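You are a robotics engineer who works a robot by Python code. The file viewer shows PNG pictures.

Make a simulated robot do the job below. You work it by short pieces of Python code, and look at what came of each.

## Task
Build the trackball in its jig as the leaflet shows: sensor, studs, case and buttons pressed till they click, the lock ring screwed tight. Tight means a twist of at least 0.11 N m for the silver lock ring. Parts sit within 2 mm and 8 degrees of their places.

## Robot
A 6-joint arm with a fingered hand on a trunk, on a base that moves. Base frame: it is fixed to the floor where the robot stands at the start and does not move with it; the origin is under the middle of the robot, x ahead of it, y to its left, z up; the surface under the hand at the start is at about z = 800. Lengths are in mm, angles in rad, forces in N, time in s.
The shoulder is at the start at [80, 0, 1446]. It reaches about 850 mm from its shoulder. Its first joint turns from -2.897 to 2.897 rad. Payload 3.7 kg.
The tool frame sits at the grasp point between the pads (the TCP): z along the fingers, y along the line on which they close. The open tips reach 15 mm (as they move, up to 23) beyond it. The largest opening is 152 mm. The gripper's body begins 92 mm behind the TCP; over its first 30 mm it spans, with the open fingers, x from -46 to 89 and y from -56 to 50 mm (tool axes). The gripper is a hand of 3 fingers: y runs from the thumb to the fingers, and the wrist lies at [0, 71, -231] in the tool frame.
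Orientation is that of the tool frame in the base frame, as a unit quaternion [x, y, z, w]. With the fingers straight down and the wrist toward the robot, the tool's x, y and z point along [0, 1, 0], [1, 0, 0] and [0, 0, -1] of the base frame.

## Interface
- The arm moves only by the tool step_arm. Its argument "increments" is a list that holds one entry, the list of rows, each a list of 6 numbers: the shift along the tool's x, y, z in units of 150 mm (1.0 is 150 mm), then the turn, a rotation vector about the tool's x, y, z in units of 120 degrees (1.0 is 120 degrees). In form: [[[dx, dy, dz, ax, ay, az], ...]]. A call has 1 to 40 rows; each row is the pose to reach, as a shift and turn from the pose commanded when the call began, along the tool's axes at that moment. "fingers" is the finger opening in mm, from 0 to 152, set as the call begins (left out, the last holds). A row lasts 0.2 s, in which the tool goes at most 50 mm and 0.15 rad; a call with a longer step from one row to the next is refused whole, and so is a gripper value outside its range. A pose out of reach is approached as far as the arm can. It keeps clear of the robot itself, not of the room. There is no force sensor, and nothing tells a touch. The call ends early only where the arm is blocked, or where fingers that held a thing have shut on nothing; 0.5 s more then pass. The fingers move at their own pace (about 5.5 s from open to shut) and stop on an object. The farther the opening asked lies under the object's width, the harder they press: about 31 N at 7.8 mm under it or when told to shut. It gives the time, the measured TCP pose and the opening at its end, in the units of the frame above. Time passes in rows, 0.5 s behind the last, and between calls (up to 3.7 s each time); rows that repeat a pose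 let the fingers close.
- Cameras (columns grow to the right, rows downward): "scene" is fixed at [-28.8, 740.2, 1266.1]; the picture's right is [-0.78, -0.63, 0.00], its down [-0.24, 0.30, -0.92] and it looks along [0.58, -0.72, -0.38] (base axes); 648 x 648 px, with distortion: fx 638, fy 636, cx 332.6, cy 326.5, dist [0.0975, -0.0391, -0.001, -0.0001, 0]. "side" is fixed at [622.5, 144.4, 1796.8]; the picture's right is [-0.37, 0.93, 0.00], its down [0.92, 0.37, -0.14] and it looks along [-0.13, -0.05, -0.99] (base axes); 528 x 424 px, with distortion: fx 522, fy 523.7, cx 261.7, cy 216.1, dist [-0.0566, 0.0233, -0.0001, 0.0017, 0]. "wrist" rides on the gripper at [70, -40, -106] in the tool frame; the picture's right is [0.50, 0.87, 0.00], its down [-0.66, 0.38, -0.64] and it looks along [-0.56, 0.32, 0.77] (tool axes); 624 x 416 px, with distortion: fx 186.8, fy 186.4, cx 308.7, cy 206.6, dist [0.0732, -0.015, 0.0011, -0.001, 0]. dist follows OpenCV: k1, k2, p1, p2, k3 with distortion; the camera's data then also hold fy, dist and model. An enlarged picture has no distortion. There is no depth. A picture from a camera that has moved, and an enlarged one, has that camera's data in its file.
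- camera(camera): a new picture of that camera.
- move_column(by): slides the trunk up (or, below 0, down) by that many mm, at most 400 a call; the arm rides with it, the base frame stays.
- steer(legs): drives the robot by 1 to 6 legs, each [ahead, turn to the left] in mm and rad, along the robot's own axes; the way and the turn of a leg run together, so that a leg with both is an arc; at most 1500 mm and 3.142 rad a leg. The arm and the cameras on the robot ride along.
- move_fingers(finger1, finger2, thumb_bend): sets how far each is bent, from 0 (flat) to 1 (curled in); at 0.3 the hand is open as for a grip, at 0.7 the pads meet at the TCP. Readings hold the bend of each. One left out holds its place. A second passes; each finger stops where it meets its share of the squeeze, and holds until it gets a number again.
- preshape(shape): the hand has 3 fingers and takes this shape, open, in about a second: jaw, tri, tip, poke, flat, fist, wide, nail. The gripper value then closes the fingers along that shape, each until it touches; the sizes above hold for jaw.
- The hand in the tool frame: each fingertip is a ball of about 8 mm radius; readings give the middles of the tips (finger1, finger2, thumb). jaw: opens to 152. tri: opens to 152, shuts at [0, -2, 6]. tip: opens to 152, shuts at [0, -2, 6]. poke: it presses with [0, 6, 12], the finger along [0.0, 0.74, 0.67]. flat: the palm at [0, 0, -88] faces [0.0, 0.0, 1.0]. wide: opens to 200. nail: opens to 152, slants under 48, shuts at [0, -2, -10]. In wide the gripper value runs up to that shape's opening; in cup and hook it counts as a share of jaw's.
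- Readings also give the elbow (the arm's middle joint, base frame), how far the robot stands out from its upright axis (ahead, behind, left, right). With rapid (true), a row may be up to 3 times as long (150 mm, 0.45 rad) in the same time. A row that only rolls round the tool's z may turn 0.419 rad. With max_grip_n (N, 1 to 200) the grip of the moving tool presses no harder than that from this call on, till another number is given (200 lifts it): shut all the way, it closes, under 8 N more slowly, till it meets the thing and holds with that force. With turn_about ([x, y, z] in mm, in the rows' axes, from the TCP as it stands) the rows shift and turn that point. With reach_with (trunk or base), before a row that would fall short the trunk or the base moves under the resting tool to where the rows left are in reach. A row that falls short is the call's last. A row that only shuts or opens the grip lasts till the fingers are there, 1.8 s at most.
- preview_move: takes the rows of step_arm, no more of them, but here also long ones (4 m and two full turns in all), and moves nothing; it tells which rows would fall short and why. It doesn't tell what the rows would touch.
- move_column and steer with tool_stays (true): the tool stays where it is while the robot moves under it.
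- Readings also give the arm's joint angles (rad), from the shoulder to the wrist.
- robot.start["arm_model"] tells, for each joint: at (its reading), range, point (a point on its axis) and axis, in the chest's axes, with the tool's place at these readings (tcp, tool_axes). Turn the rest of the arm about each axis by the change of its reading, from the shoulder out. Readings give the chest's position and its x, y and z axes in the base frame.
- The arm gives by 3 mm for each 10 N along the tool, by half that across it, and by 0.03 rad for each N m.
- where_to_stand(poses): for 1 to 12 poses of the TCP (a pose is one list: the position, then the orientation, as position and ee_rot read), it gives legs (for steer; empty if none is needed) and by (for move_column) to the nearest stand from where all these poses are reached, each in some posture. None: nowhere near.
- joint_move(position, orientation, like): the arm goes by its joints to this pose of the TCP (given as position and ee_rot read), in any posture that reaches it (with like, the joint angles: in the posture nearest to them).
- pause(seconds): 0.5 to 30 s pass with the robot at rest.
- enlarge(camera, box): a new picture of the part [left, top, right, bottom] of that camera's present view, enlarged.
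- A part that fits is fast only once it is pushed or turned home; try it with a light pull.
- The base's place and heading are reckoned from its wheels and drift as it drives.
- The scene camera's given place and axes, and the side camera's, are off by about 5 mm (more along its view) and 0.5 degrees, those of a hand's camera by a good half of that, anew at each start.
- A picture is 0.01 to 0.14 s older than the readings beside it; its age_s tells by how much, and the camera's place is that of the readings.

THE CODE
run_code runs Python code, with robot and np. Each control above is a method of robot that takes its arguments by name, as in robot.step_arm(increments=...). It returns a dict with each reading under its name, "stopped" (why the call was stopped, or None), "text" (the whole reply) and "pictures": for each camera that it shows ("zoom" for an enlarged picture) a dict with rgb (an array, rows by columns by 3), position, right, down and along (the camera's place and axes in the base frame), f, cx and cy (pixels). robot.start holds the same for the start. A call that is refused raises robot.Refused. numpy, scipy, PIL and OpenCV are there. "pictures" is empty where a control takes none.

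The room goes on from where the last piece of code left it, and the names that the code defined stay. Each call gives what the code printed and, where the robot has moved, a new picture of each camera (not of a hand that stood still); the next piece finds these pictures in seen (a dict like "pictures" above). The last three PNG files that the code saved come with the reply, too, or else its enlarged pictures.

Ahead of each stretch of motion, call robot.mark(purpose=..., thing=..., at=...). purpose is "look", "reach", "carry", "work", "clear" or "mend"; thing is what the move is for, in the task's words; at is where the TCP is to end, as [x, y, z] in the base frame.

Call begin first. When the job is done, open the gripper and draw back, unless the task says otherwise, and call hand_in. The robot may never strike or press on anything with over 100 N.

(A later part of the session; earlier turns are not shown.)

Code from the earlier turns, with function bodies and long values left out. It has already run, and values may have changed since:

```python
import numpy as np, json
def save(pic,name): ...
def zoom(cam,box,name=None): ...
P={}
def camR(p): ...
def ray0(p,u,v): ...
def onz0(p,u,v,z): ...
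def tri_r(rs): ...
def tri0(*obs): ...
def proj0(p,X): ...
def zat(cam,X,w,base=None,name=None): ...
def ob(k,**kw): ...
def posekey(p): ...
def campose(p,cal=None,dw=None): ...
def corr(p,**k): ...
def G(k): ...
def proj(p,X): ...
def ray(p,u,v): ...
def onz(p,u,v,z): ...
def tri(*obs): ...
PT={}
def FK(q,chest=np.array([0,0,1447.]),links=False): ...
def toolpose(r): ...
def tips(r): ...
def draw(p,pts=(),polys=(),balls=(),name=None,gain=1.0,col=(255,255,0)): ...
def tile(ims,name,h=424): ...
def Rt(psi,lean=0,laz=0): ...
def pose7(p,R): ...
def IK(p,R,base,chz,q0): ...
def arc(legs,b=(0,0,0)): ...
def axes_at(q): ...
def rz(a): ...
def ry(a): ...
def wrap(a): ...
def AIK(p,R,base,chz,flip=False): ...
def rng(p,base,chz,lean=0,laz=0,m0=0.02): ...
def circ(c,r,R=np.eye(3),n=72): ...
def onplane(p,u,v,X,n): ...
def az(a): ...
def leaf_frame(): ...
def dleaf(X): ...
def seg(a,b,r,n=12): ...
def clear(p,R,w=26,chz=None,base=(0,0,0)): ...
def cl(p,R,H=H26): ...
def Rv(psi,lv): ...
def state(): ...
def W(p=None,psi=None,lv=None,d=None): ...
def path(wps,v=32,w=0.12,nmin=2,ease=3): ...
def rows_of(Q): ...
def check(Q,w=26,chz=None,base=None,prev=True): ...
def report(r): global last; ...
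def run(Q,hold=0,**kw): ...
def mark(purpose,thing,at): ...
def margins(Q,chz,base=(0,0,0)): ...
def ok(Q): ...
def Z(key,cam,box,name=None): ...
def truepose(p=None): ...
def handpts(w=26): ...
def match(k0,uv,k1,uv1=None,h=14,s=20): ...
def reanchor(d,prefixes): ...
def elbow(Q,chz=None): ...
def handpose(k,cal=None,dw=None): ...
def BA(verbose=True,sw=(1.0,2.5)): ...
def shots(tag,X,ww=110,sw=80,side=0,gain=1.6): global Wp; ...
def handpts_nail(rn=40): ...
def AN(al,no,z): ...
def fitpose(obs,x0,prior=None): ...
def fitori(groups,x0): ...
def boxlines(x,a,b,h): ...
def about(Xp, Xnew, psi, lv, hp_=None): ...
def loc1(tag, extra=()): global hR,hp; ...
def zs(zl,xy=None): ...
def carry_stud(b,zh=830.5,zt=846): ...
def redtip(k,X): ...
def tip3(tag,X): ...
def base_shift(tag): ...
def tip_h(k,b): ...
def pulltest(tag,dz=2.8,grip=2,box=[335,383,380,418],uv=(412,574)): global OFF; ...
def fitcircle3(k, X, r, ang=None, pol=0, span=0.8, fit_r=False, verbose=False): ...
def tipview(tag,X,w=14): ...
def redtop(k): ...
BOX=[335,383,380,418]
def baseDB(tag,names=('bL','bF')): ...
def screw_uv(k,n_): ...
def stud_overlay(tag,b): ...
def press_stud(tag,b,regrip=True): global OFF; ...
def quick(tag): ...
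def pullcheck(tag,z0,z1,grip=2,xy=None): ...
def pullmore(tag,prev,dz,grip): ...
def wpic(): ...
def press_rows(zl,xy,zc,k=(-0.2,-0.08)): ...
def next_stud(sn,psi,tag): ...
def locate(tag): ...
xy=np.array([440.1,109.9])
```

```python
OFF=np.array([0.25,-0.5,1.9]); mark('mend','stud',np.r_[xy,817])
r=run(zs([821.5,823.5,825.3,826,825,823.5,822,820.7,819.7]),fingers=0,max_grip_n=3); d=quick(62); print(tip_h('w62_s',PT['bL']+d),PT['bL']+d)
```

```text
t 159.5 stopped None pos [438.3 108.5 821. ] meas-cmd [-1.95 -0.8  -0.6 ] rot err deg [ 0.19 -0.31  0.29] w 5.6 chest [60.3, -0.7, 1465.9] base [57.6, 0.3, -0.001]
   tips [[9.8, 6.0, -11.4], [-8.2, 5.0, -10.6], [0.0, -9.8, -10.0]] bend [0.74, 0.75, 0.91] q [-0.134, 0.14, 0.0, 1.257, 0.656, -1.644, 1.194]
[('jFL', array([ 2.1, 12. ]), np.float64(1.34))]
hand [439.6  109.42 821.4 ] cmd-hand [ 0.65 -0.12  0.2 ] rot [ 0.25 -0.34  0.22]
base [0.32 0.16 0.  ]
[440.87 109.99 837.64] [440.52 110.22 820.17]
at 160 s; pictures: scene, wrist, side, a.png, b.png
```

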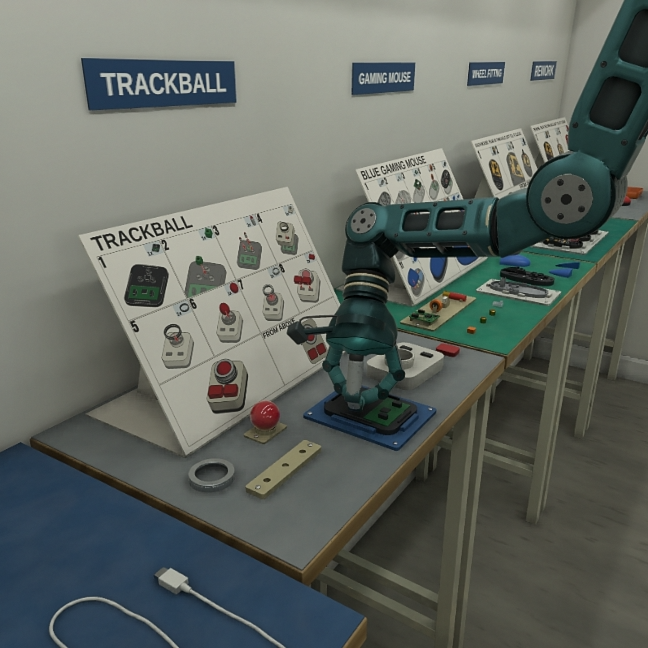

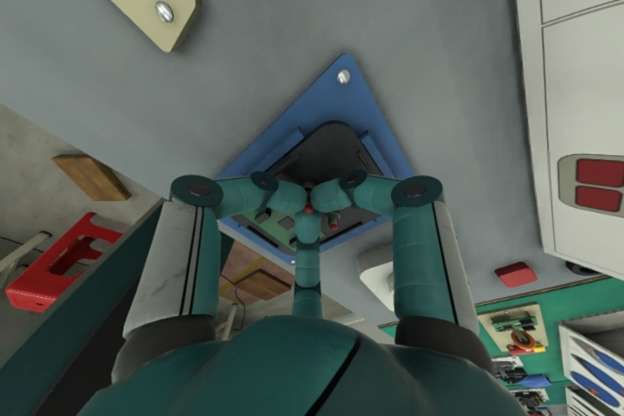

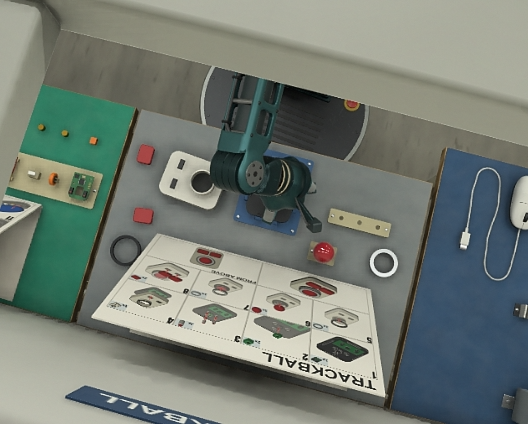

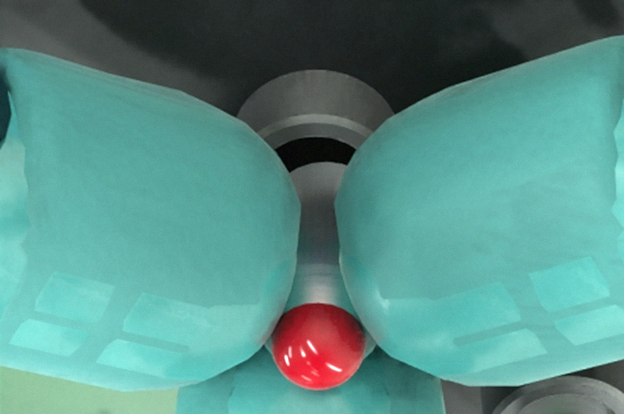

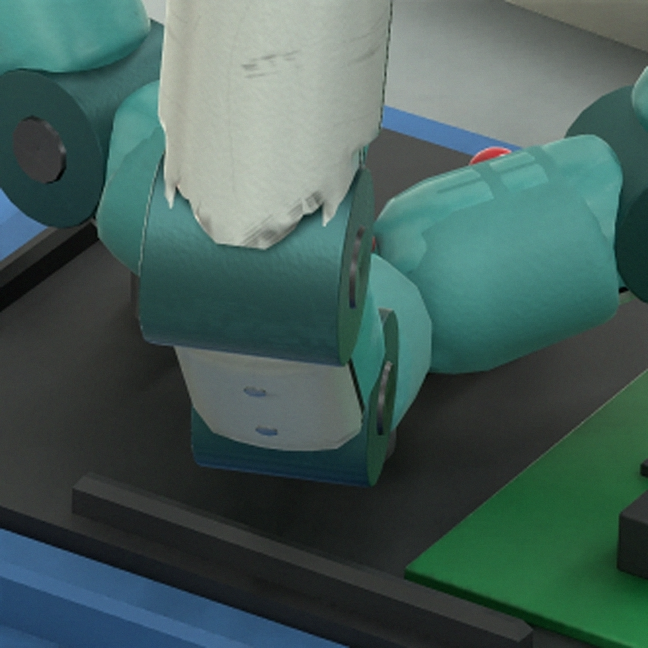

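```python
DB=np.array([0.32,0.16,0]); 
mark('mend','stud',[440.5,110.6,826])
s=state()
r=run(np.array([s+[0,0,2,0,0,0],s+[0.1,0.2,4.5,0,0,0],s+[0.7,1.25,5.5,0,0,0]]))
shots(63,PT['bL']+[0,0,5],ww=70,sw=60); loc1(63); stud_overlay(63,'bL')
```

```text
t 160.7 stopped None pos [439.2 110.8 824.6] meas-cmd [-1.75  0.25 -2.5 ] rot err deg [ 0.19 -0.31  0.29] w 5.5 chest [60.8, -0.6, 1465.8] base [57.6, 0.3, -0.001]
   tips [[9.8, 6.0, -11.4], [-9.5, 5.8, -10.0], [0.0, -9.8, -10.0]] bend [0.74, 0.74, 0.91] q [-0.14, 0.136, 0.0, 1.276, 0.658, -1.655, 1.208]
cam-pose minus cmd [-0.71 -2.08 -1.57]
[('jFL', array([16.7, 28. ]), np.float64(1.3))]
hand [439.94 110.87 825.09] cmd-hand [ 1.01 -0.32  2.01] rot [ 0.2  -0.31  0.25]
med res 0.008 21
tip [440.52 109.9  839.04] in hand [  0.15   1.12 -13.96] boss model [440.52 110.22 820.17] seen [440.54 109.73 820.17]
at 161 s; pictures: scene, wrist, side, a.png, b.png, c.png
```

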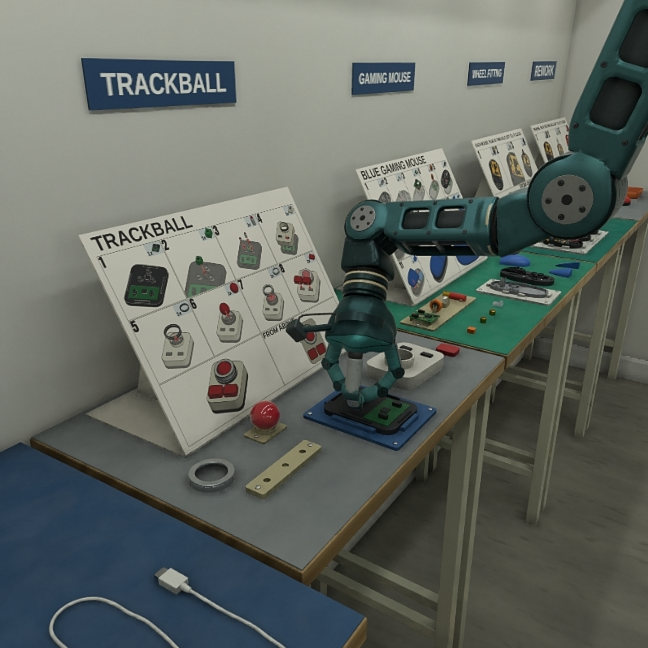

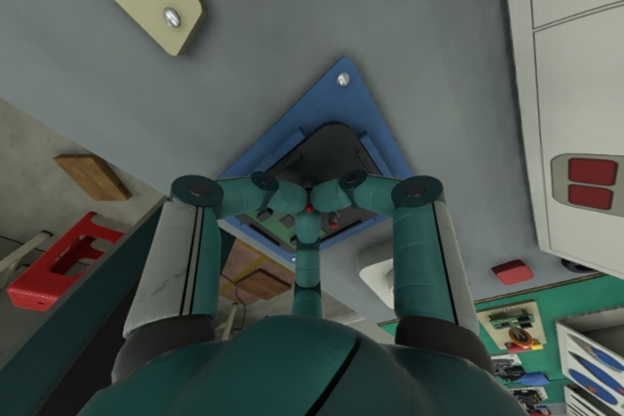

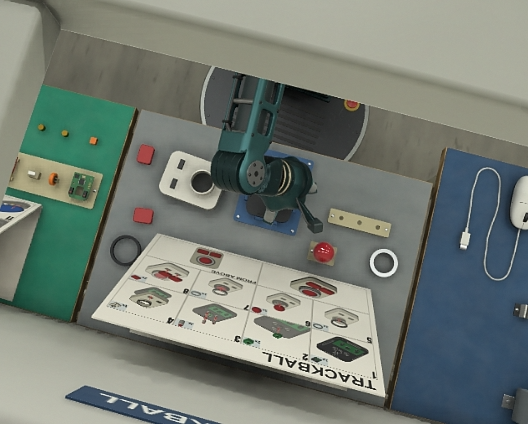

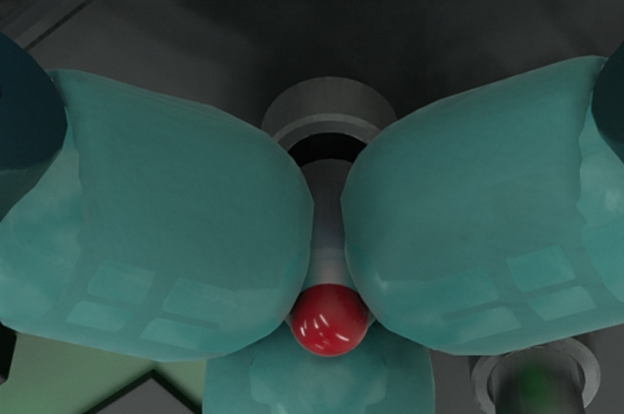

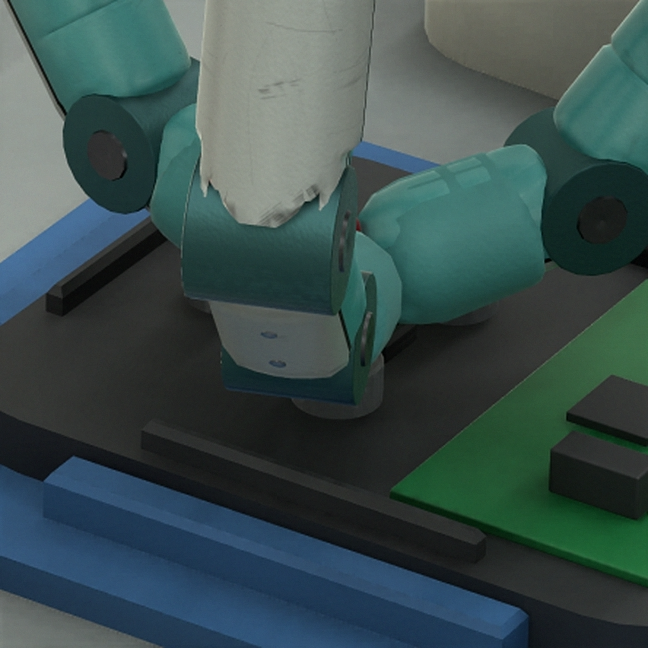

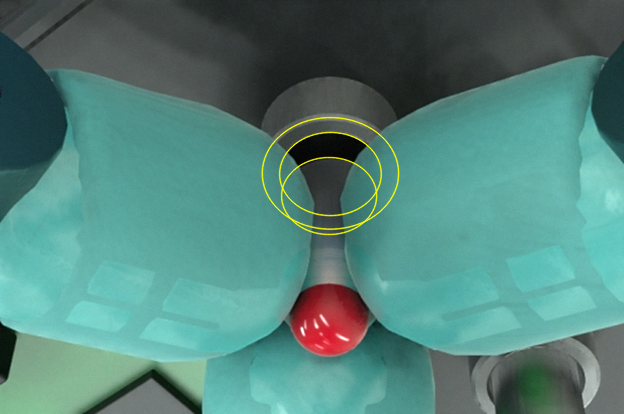

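```python
s=state()
r=run(np.array([s+[0,0,-1.5,0,0,0],s+[-0.05,-0.1,-3.0,0,0,0]]))
shots(64,PT['bL']+[0,0,3],ww=50,sw=60); loc1(64); stud_overlay(64,'bL')
```

```text
t 161.5 stopped None pos [441.6 108.7 822.5] meas-cmd [ 0.7  -1.75 -1.6 ] rot err deg [ 0.16 -0.2   0.07] w 5.5 chest [60.9, -0.7, 1465.8] base [57.6, 0.3, -0.001]
   tips [[9.7, 7.2, -9.7], [-9.5, 5.8, -10.0], [0.0, -9.8, -10.0]] bend [0.74, 0.74, 0.91] q [-0.136, 0.141, 0.0, 1.258, 0.656, -1.646, 1.199]
cam-pose minus cmd [-0.91 -1.23 -1.6 ]
[('jFL', array([ 1.3, 16.4]), np.float64(1.31))]
hand [440.5  110.07 822.31] cmd-hand [0.4  0.38 1.79] rot [ 0.19 -0.29  0.22]
med res 0.029 21
tip [441.13 109.06 836.33] in hand [  0.18   1.18 -14.02] boss model [440.52 110.22 820.17] seen [440.57 109.67 820.17]
at 162 s; pictures: scene, wrist, side, a.png, b.png, c.png
```

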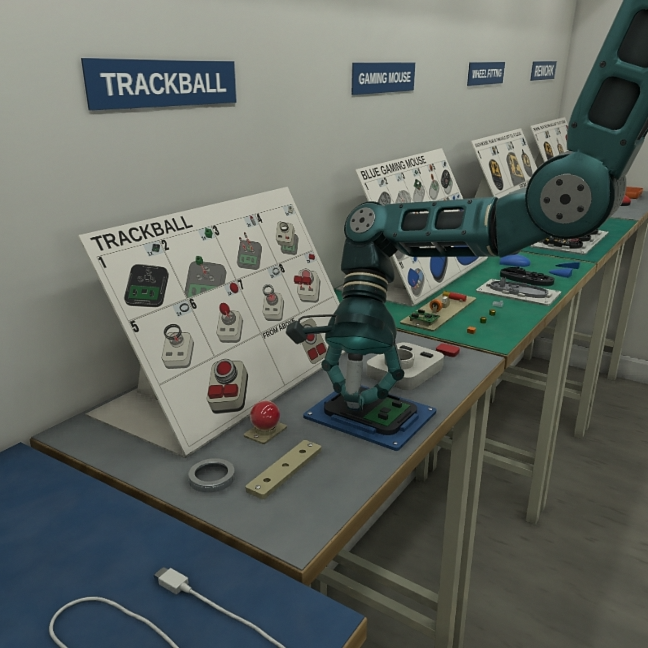

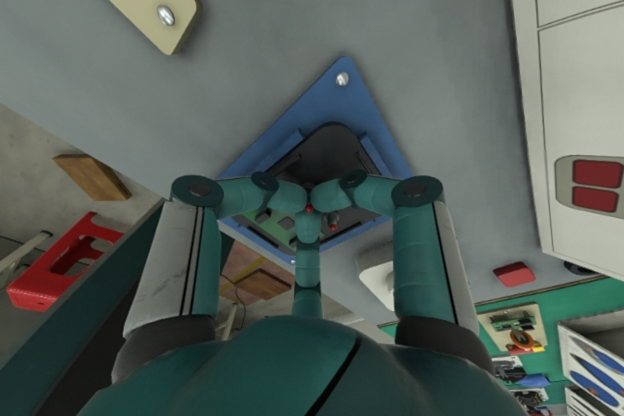

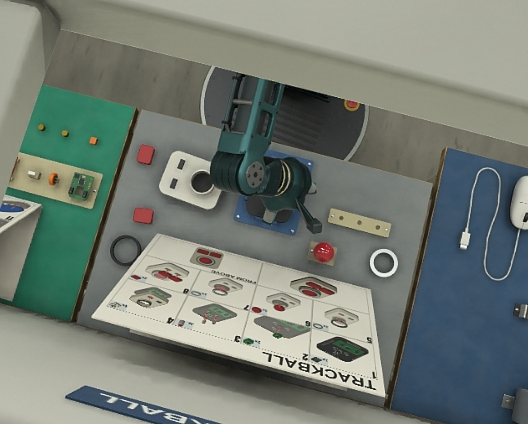

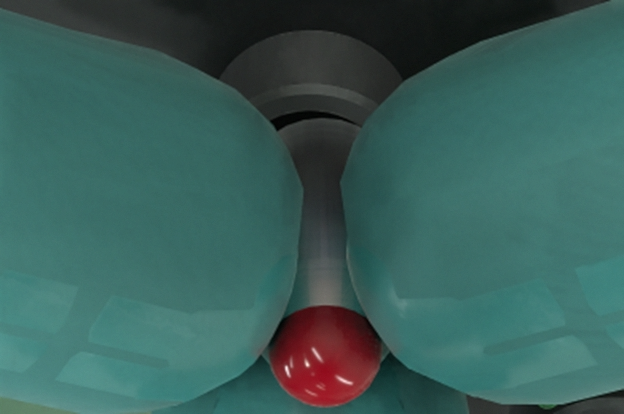

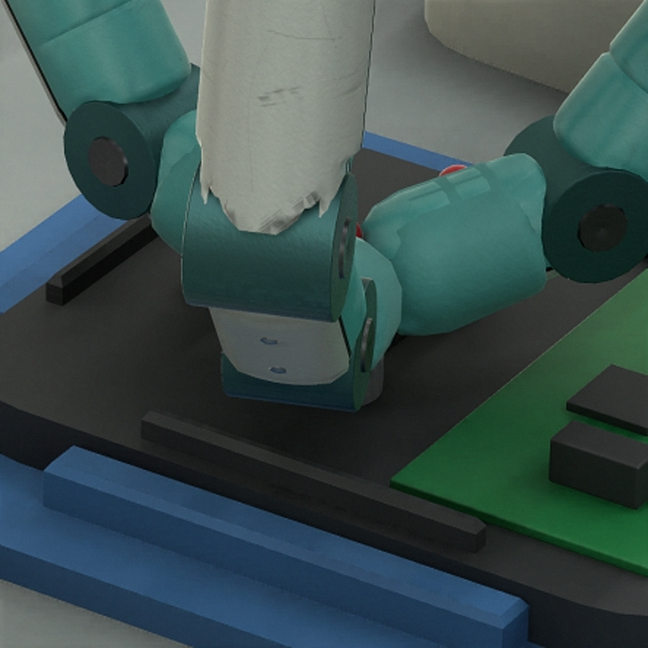

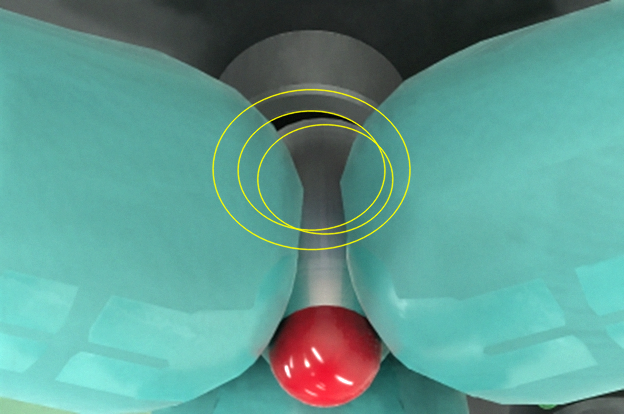

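```python
s=state()
r=run(np.array([s+[-0.8,0.3,0,0,0,0]]))
shots(65,PT['bL']+[0,0,3],ww=50,sw=60); loc1(65); stud_overlay(65,'bL')
```

```text
t 161.9 stopped None pos [438.7 110.4 822.1] meas-cmd [-1.4  -0.35 -2.  ] rot err deg [ 0.16 -0.2   0.07] w 5.4 chest [60.9, -0.6, 1465.8] base [57.6, 0.3, -0.001]
   tips [[9.7, 7.2, -9.7], [-9.5, 5.8, -10.0], [0.0, -9.8, -10.0]] bend [0.74, 0.74, 0.91] q [-0.14, 0.138, 0.0, 1.262, 0.656, -1.644, 1.201]
cam-pose minus cmd [-0.12  0.66 -1.49]
[('jFL', array([ 0.7, -3.7]), np.float64(1.35))]
hand [439.82 110.86 822.3 ] cmd-hand [ 0.28 -0.11  1.8 ] rot [ 0.11 -0.31  0.17]
med res 0.099 21
tip [440.42 109.87 836.16] in hand [  0.16   1.17 -13.87] boss model [440.52 110.22 820.17] seen [440.95 110.85 820.17]
at 162 s; pictures: scene, wrist, side, a.png, b.png, c.png
```

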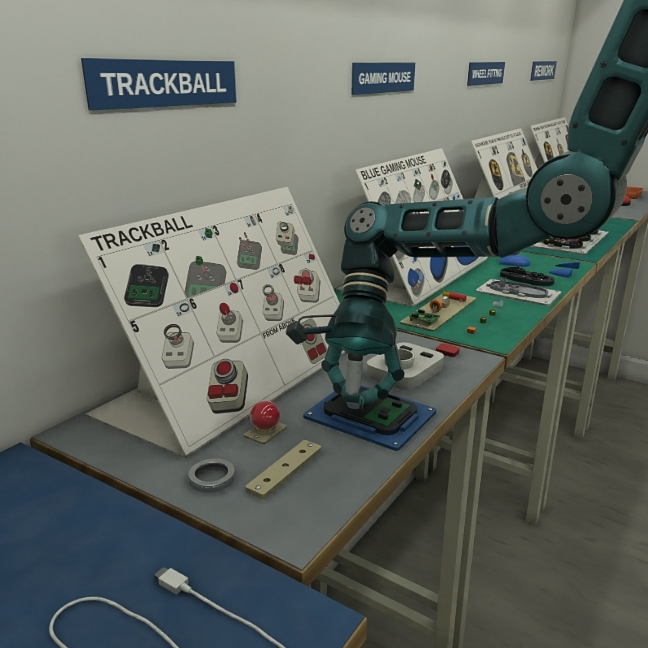

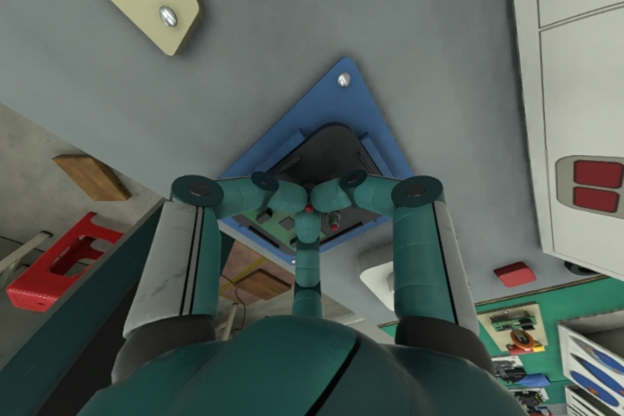

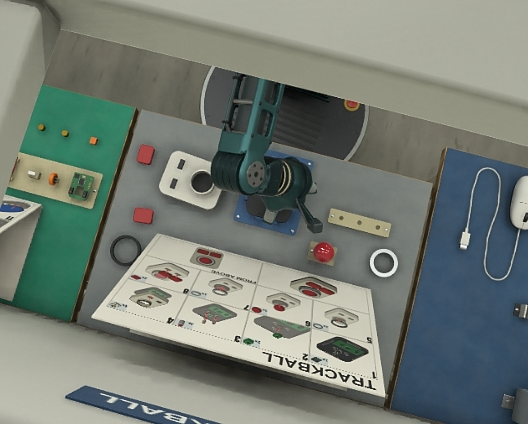

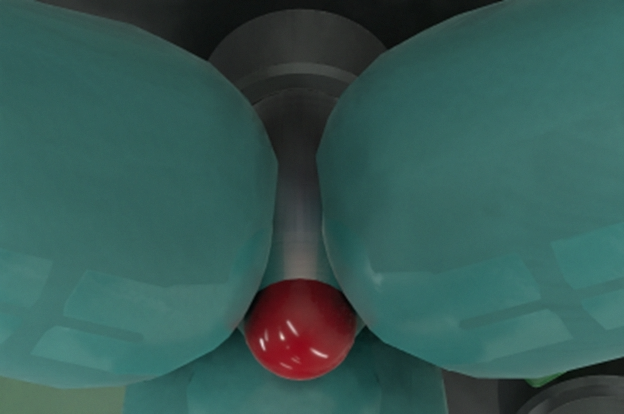

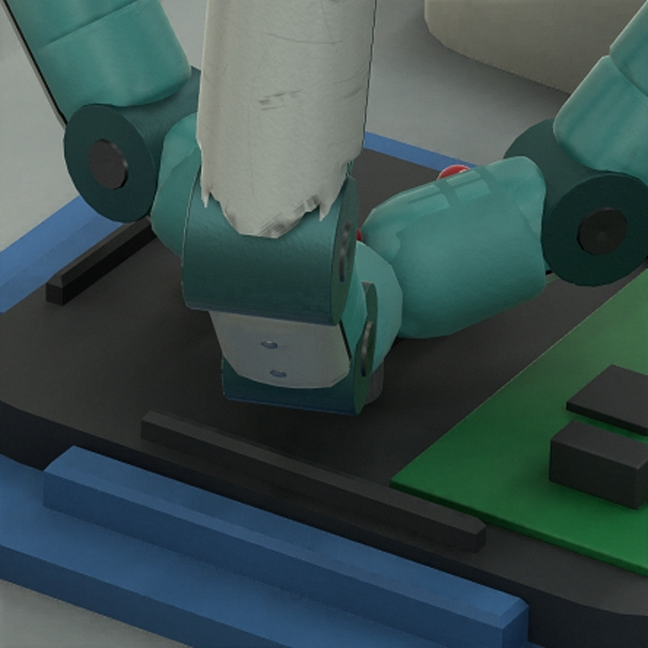

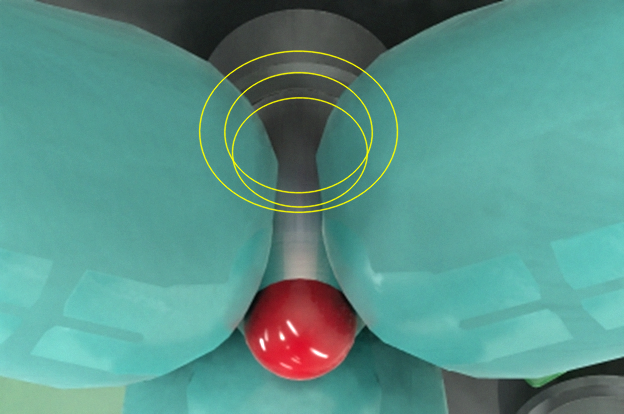

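```python
print([k for k in P if k[1:3] in ('59','60','61','62','63','64','65')])
def incam(k,u,v):
    d=camR(P[k]).T@ray0(P[k],u,v)[1]; return d[:2]/d[2]
def warp(k,x0=-0.1,x1=0.1,y0=-0.16,y1=0.06,n=400):
    p=P[k]; 
    # map common camera-angle grid to this picture
    a=incam(k,0,0); b=incam(k,p['rgb'].shape[1],p['rgb'].shape[0])
    return a,b
for k in ['w62_s','w63_s','w64_s','w65_s']:
    if k in P: print(k,P[k]['f'],P[k]['cx'],P[k]['cy'],P[k]['rgb'].shape)
import cv2
def common(k,f=2600,w=400,h=560,cy=400):
    p=P[k]; s=f/p['f']; M=np.array([[s,0,w/2-s*p['cx']],[0,s,cy-s*p['cy']]]); return np.clip(cv2.warpAffine(p['rgb'],M,(w,h),flags=cv2.INTER_CUBIC)*2.2,0,255).astype(np.uint8)
ks=[k for k in ['w61_s','w61b_s','w62_s','w63_s','w64_s','w65_s'] if k in P]; print(ks)
from PIL import Image
Image.fromarray(np.hstack([common(k) for k in ks[-5:]])).save('a.png')
```

```text
['w59b_f', 'w59b_jFL', 'w59b_r1', 'w59b_s', 'w60b_f', 'w60b_jFL', 'w60b_r1', 'w60b_s', 'w61b_f', 'w61b_jFL', 'w61b_r1', 'w61b_s', 'w62_f', 'w62_jFL', 'w62_r1', 'w62_s', 'w63_f', 'w63_s', 'w63_jFL', 'w63_r1', 'w64_f', 'w64_s', 'w64_jFL', 'w64_r1', 'w65_f', 'w65_s', 'w65_jFL', 'w65_r1']
w62_s 1929.3 319.0 326.7 (414, 624, 3)
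w63_s 1643.3 326.4 304.6 (414, 624, 3)
w64_s 2333.2 320.5 333.1 (414, 624, 3)
w65_s 2333.2 295.7 307.8 (414, 624, 3)
['w61b_s', 'w62_s', 'w63_s', 'w64_s', 'w65_s']
at 162 s; pictures: a.png
```

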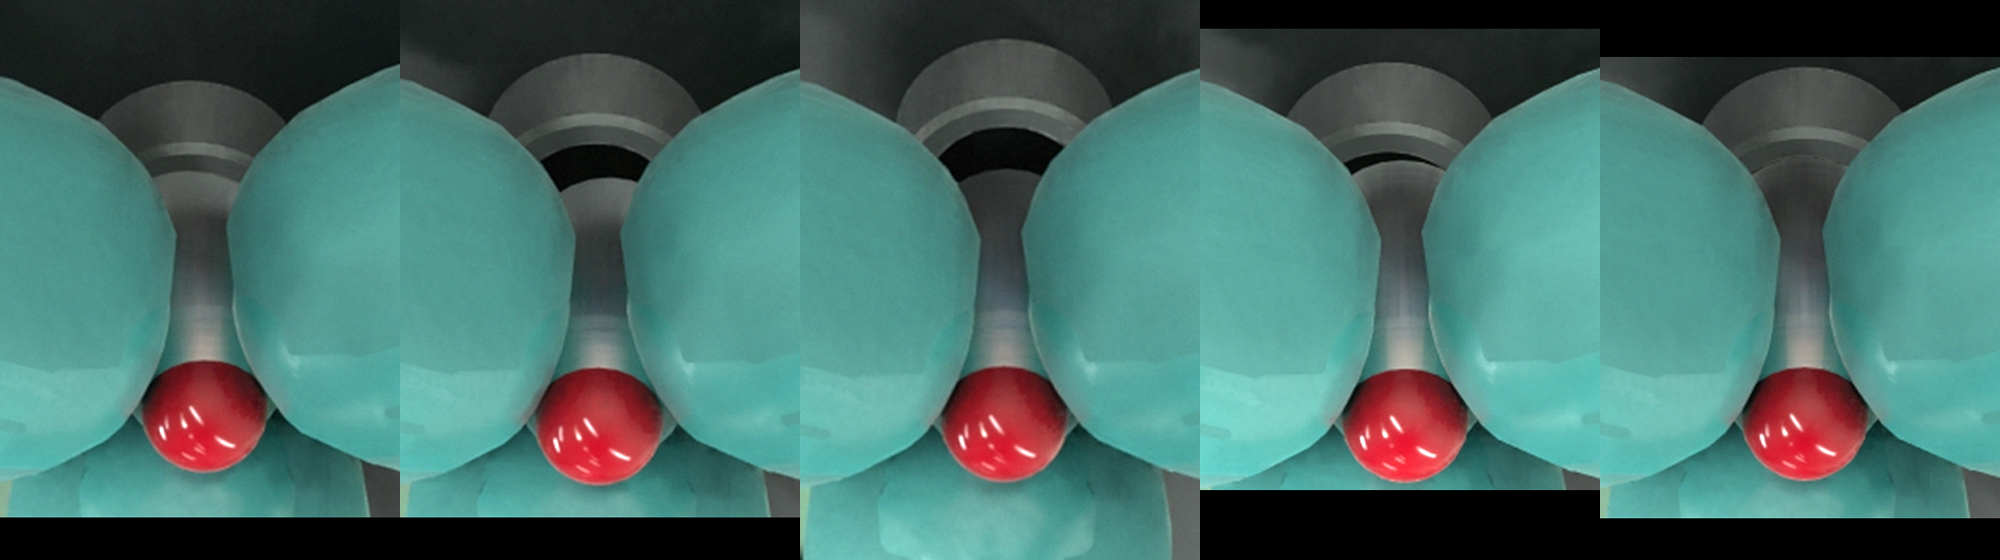

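```python
s=state()
r=run(np.array([s+[-0.5,-0.65,-0.5,0,0,0]]))
shots(66,PT['bL']+[0,0,3],ww=50,sw=60); loc1(66)
Image.fromarray(np.hstack([common(k) for k in ['w64_s','w65_s','w66_s']])).save('c.png')
```

```text
t 162.4 stopped None pos [439.5 109.4 821.9] meas-cmd [-0.1 -0.7 -1.7] rot err deg [ 0.08 -0.33  0.18] w 5.4 chest [60.9, -0.6, 1465.8] base [57.6, 0.3, -0.001]
   tips [[9.7, 7.2, -9.7], [-9.5, 5.8, -10.0], [0.0, -9.8, -10.0]] bend [0.74, 0.74, 0.91] q [-0.138, 0.136, 0.0, 1.265, 0.656, -1.646, 1.201]
cam-pose minus cmd [ 0.07  1.36 -0.62]
[('jFL', array([  2.3, -12.8]), np.float64(1.38))]
hand [439.2  110.33 822.27] cmd-hand [ 0.4  -0.23  1.33] rot [ 0.19 -0.32  0.21]
at 162 s; pictures: scene, wrist, side, a.png, b.png, c.png
```

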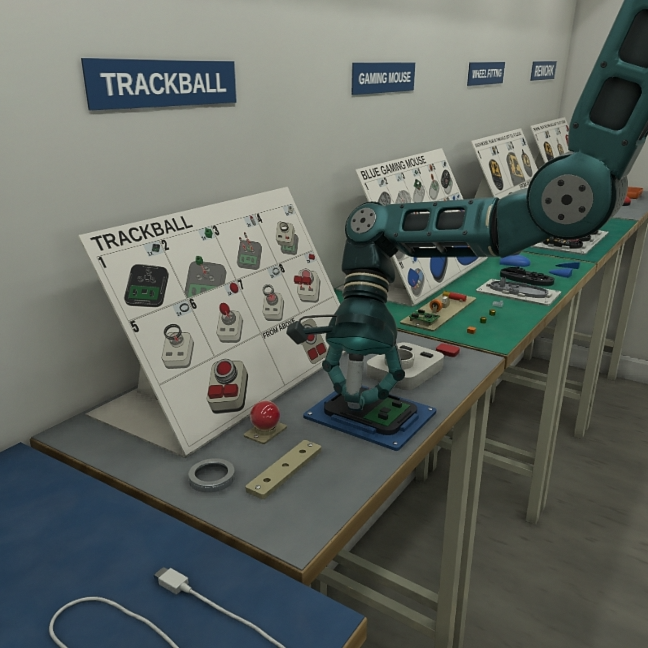

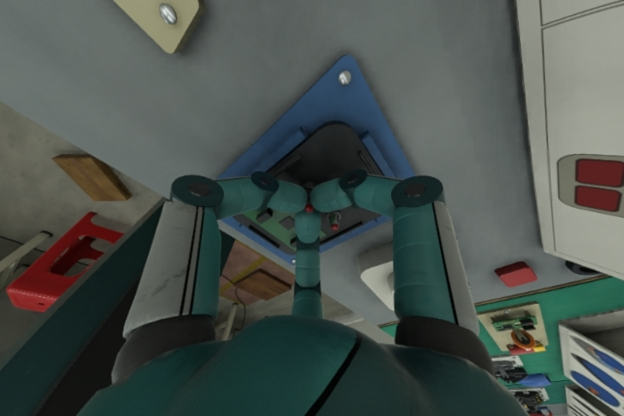

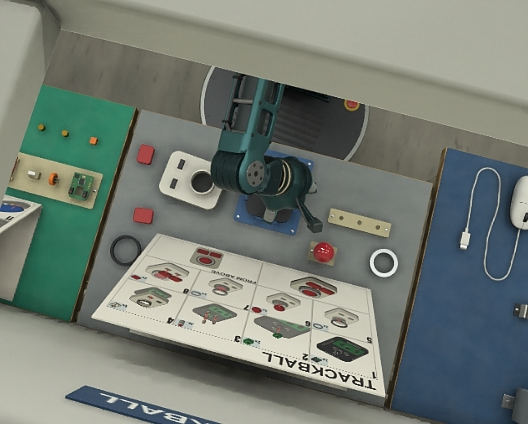

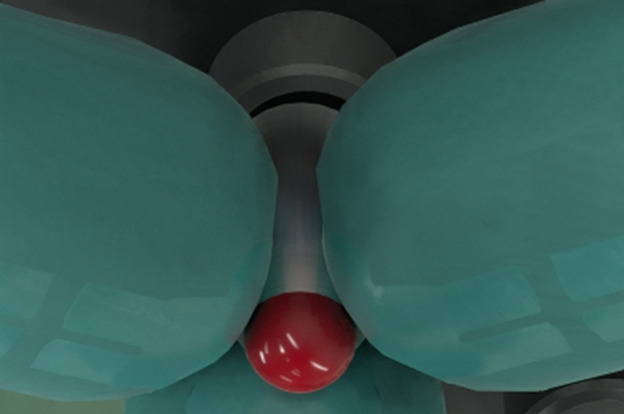

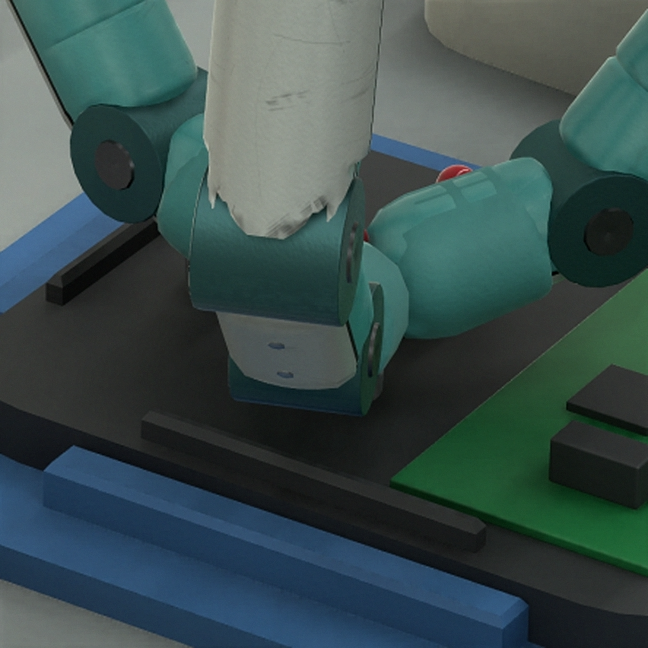

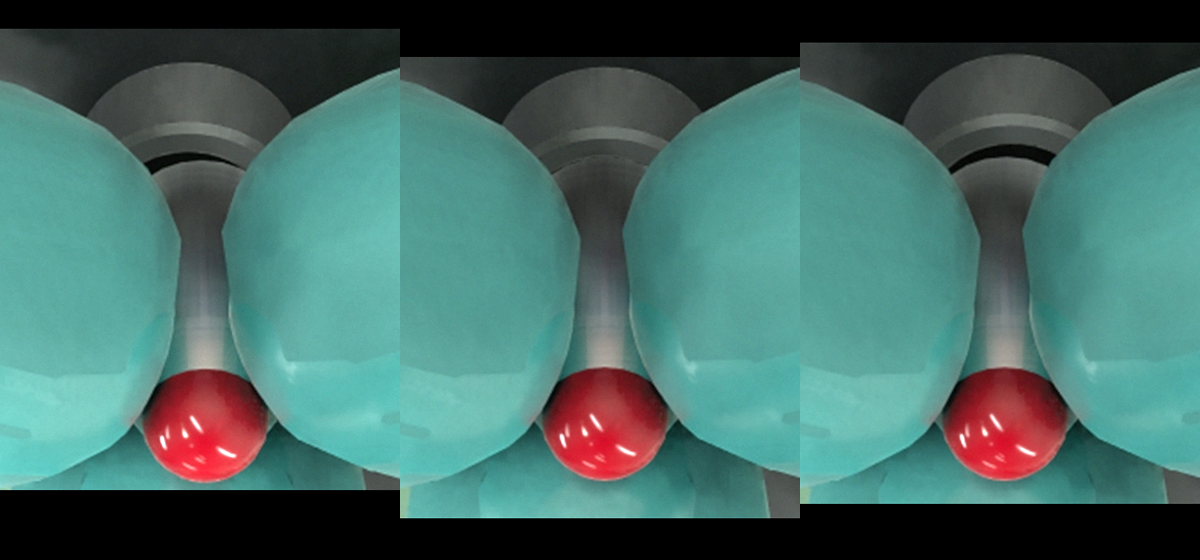

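```python
s=state()
mark('carry','stud',[439.4,110.2,819.8])
r=run(np.array([s+[0,0,-1.0,0,0,0],s+[0,0,-2.2,0,0,0]]))
shots(67,PT['bL']+[0,0,3],ww=50,sw=60); loc1(67)
Image.fromarray(np.hstack([common(k) for k in ['w65_s','w66_s','w67_s']])).save('c.png'); print(tip_h('w67_s',PT['bL']+DB))
```

```text
t 163.3 stopped None pos [437.8 109.7 819.6] meas-cmd [-1.8 -0.4 -1.8] rot err deg [ 0.19 -0.31  0.07] w 5.4 chest [60.9, -0.6, 1465.8] base [57.6, 0.3, -0.001]
   tips [[9.7, 7.2, -9.7], [-9.5, 5.8, -10.0], [0.0, -9.8, -10.0]] bend [0.74, 0.74, 0.91] q [-0.138, 0.138, 0.0, 1.253, 0.656, -1.639, 1.194]
cam-pose minus cmd [ 0.21  0.43 -2.56]
[('jFL', array([ 5.3, -7.9]), np.float64(1.32))]
hand [439.07 110.27 819.79] cmd-hand [ 0.53 -0.17  1.61] rot [ 0.18 -0.28  0.23]
[440.36 110.32 835.12]
at 163 s; pictures: scene, wrist, side, a.png, b.png, c.png
```

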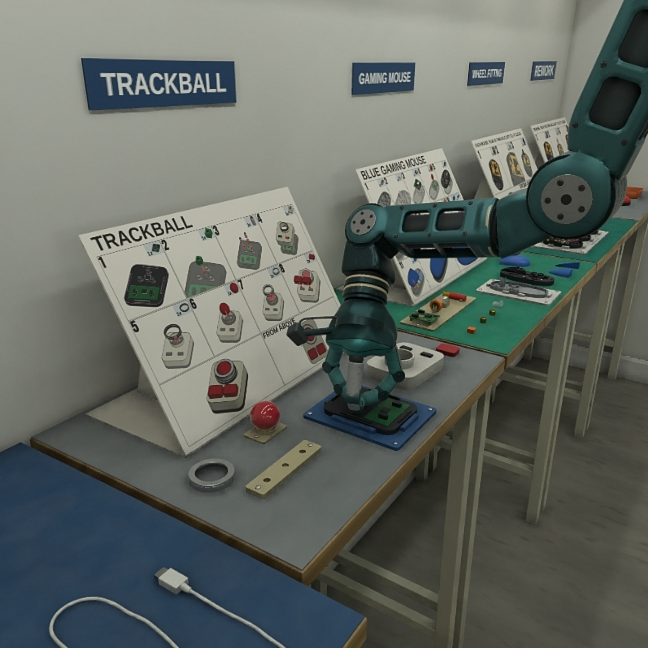

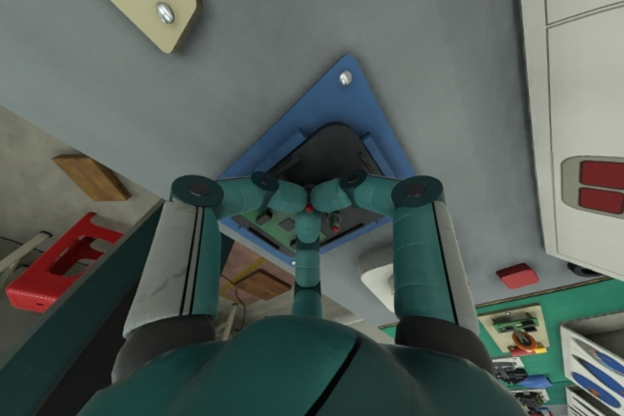

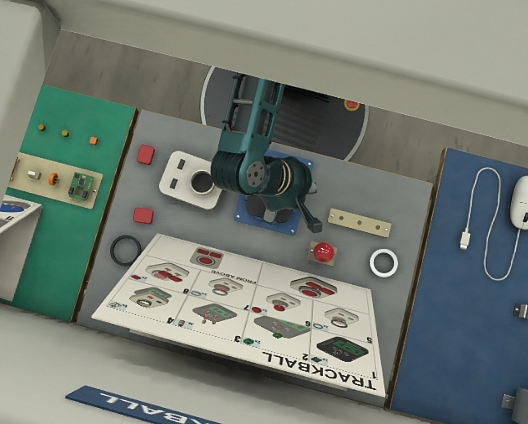

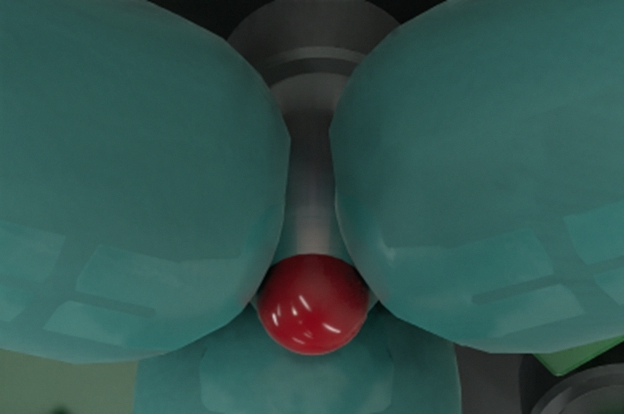

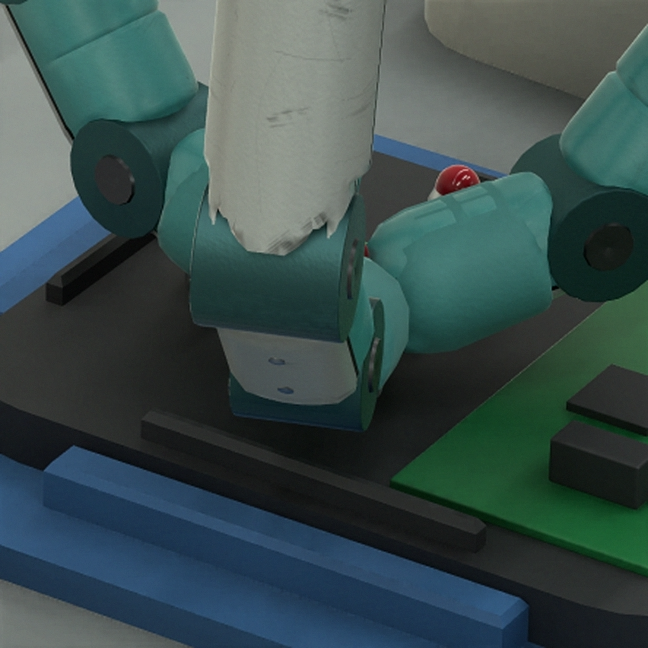

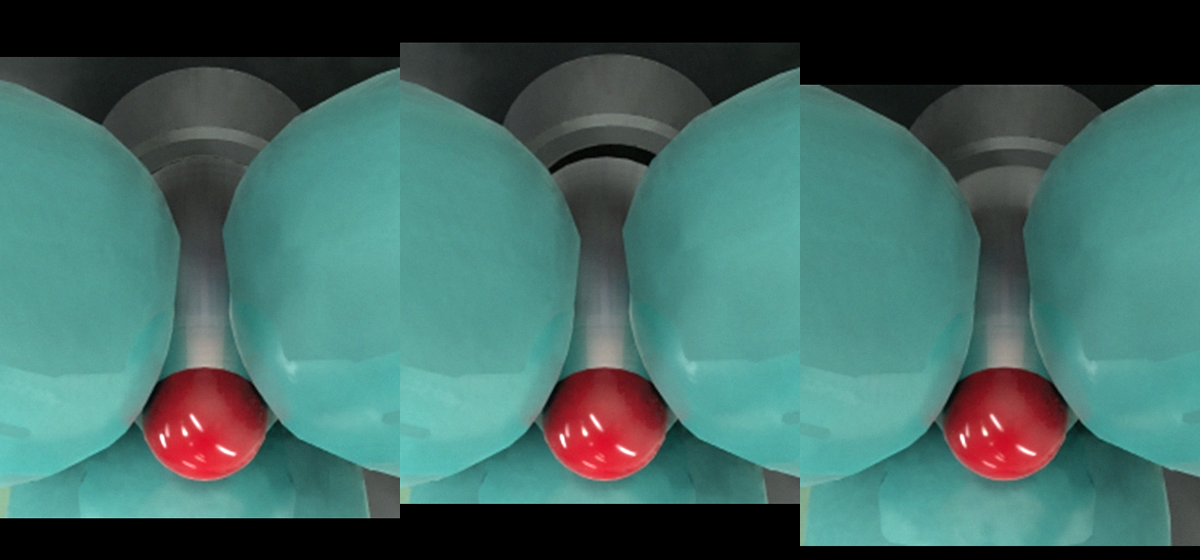

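```python
s=state()
r=run(np.array([s+[0.3,0.2,0,0,0,0],s+[0.65,0.45,0,0,0,0]]),fingers=13)
shots(68,PT['bL']+[0,0,5],ww=50,sw=60); loc1(68)
Image.fromarray(np.hstack([common(k) for k in ['w66_s','w67_s','w68_s']])).save('c.png'); print(tip_h('w68_s',PT['bL']+DB), base_shift(68))
```

```text
t 164.4 stopped None pos [440.3 110.2 819.4] meas-cmd [ 0.05 -0.35 -2.  ] rot err deg [ 0.19 -0.31  0.07] w 12.4 chest [60.9, -0.6, 1465.8] base [57.6, 0.3, -0.001]
   tips [[12.8, 6.3, -9.3], [-12.8, 7.0, -9.5], [0.0, -15.5, -9.5]] bend [0.72, 0.72, 0.59] q [-0.14, 0.141, 0.0, 1.25, 0.656, -1.637, 1.196]
cam-pose minus cmd [-0.72 -0.19 -1.74]
[('jFL', array([-0.4, 11.5]), np.float64(1.31))]
hand [439.92 110.92 819.83] cmd-hand [ 0.33 -0.37  1.57] rot [ 0.22 -0.29  0.22]
[440.77 110.06 832.44] (array([0.46, 0.05, 0.  ]), np.float32(0.9484897))
at 164 s; pictures: scene, wrist, side, a.png, b.png, c.png
```

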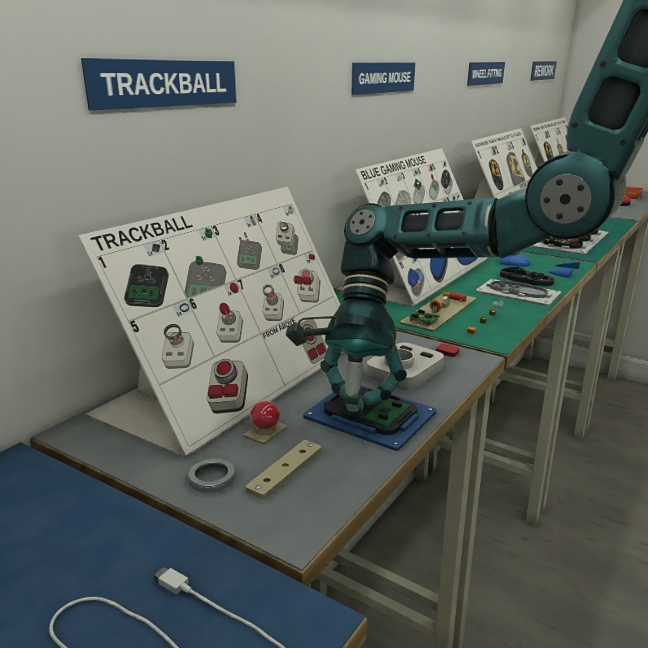

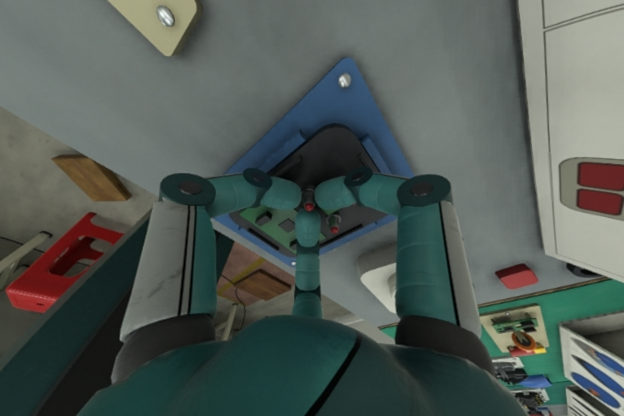

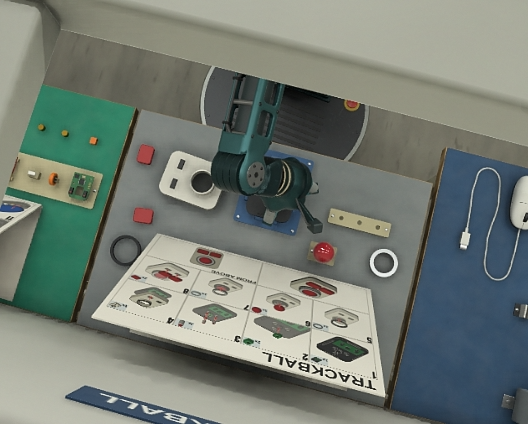

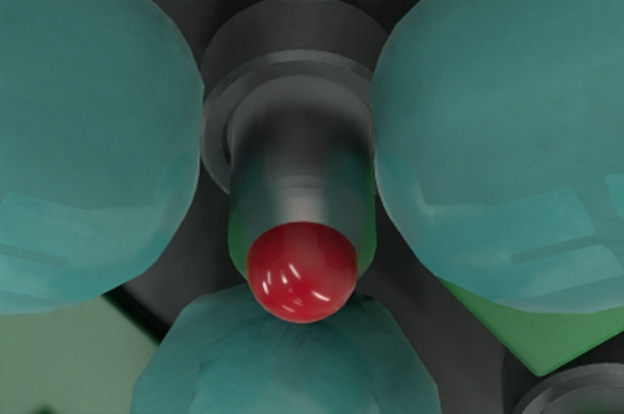

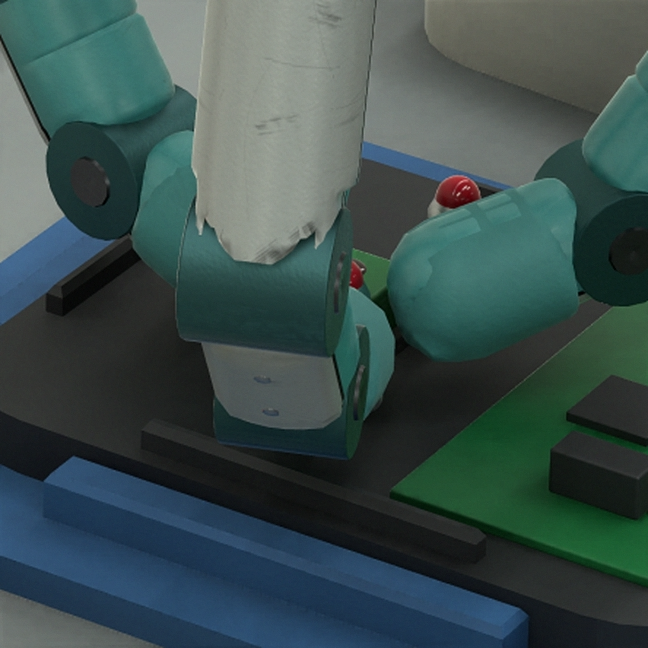

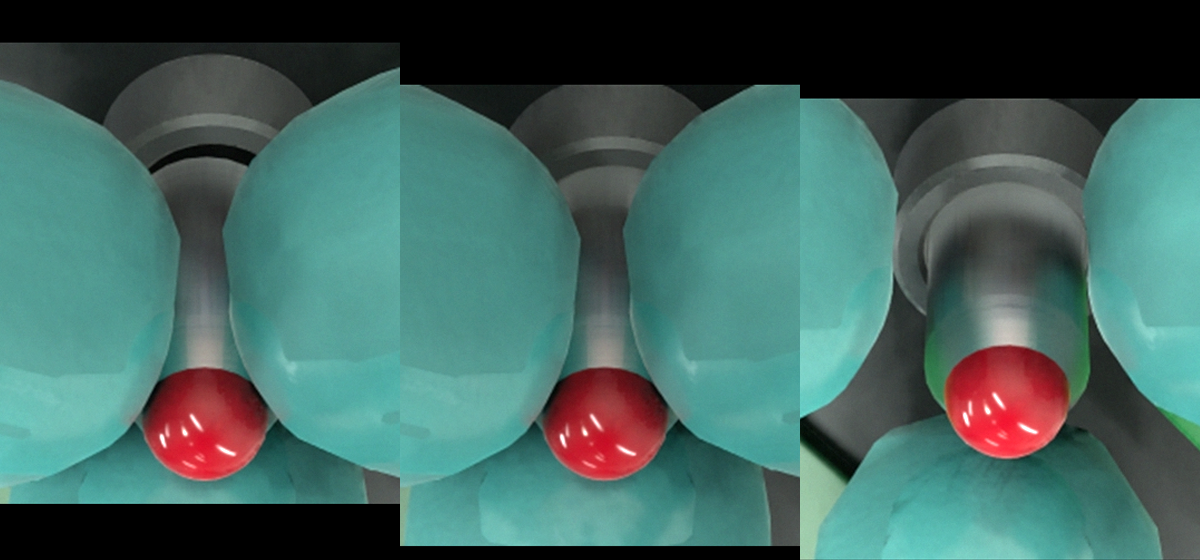

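```python
OFF=np.array([0.33,-0.37,1.7]); xyL=np.array([439.95,110.9])
mark('work','stud',[440,110.9,818])
r=run(zs([820.0]*4,xyL),fingers=0,max_grip_n=25)
P['w69_f']=wpic(); loc1(69); Z('w69_s','wrist',[278,175,338,215]); print(tip_h('w69_s',PT['bL']+DB), base_shift(69))
r=run(press_rows([818.5,817,815.5,814,812.5,811.5],xyL,819.5))
P['w70_f']=wpic(); loc1(70); Z('w70_s','wrist',[278,175,338,215]); print(tip_h('w70_s',PT['bL']+DB), base_shift(70))
Image.fromarray(np.hstack([common(k) for k in ['w68_s','w69_s','w70_s']])).save('c.png')
```

```text
t 166.0 stopped None pos [440.2 110.2 819.3] meas-cmd [-0.08 -0.33 -2.4 ] rot err deg [ 0.05 -0.22  0.18] w 3.5 chest [60.9, -0.6, 1465.8] base [57.6, 0.3, -0.001]
   tips [[8.6, 5.4, -10.0], [-7.8, 4.5, -9.9], [0.4, -9.1, -10.7]] bend [0.74, 0.75, 0.92] q [-0.14, 0.141, 0.0, 1.25, 0.656, -1.637, 1.196]
[('jFL', array([-0.4, 11.1]), np.float64(1.31))]
hand [439.88 110.88 819.72] cmd-hand [ 0.4  -0.35  1.98] rot [ 0.22 -0.28  0.23]
[440.78 110.06 833.26] (array([0.39, 0.06, 0.  ]), np.float32(0.84630424))
t 167.3 stopped None pos [439.6 109.6 816.5] meas-cmd [ 0.92 -0.29  3.3 ] rot err deg [ 0.38 -0.61  0.29] w 4.2 chest [58.0, 0.1, 1464.2] base [57.6, 0.3, -0.001]
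   tips [[8.5, 4.9, -11.8], [-8.7, 5.0, -11.7], [0.4, -9.1, -10.7]] bend [0.74, 0.75, 0.92] q [-0.138, 0.145, 0.0, 1.23, 0.656, -1.623, 1.182]
[('jFL', array([ 9.9, -1.4]), np.float64(1.36))]
hand [439.91 110.58 817.25] cmd-hand [-1.23 -0.69 -4.05] rot [ 0.39 -0.58  0.25]
[440.88 109.99 831.5 ] (array([0.07, 0.03, 0.  ]), np.float32(0.857613))
at 167 s; pictures: scene, wrist, side, c.png
```

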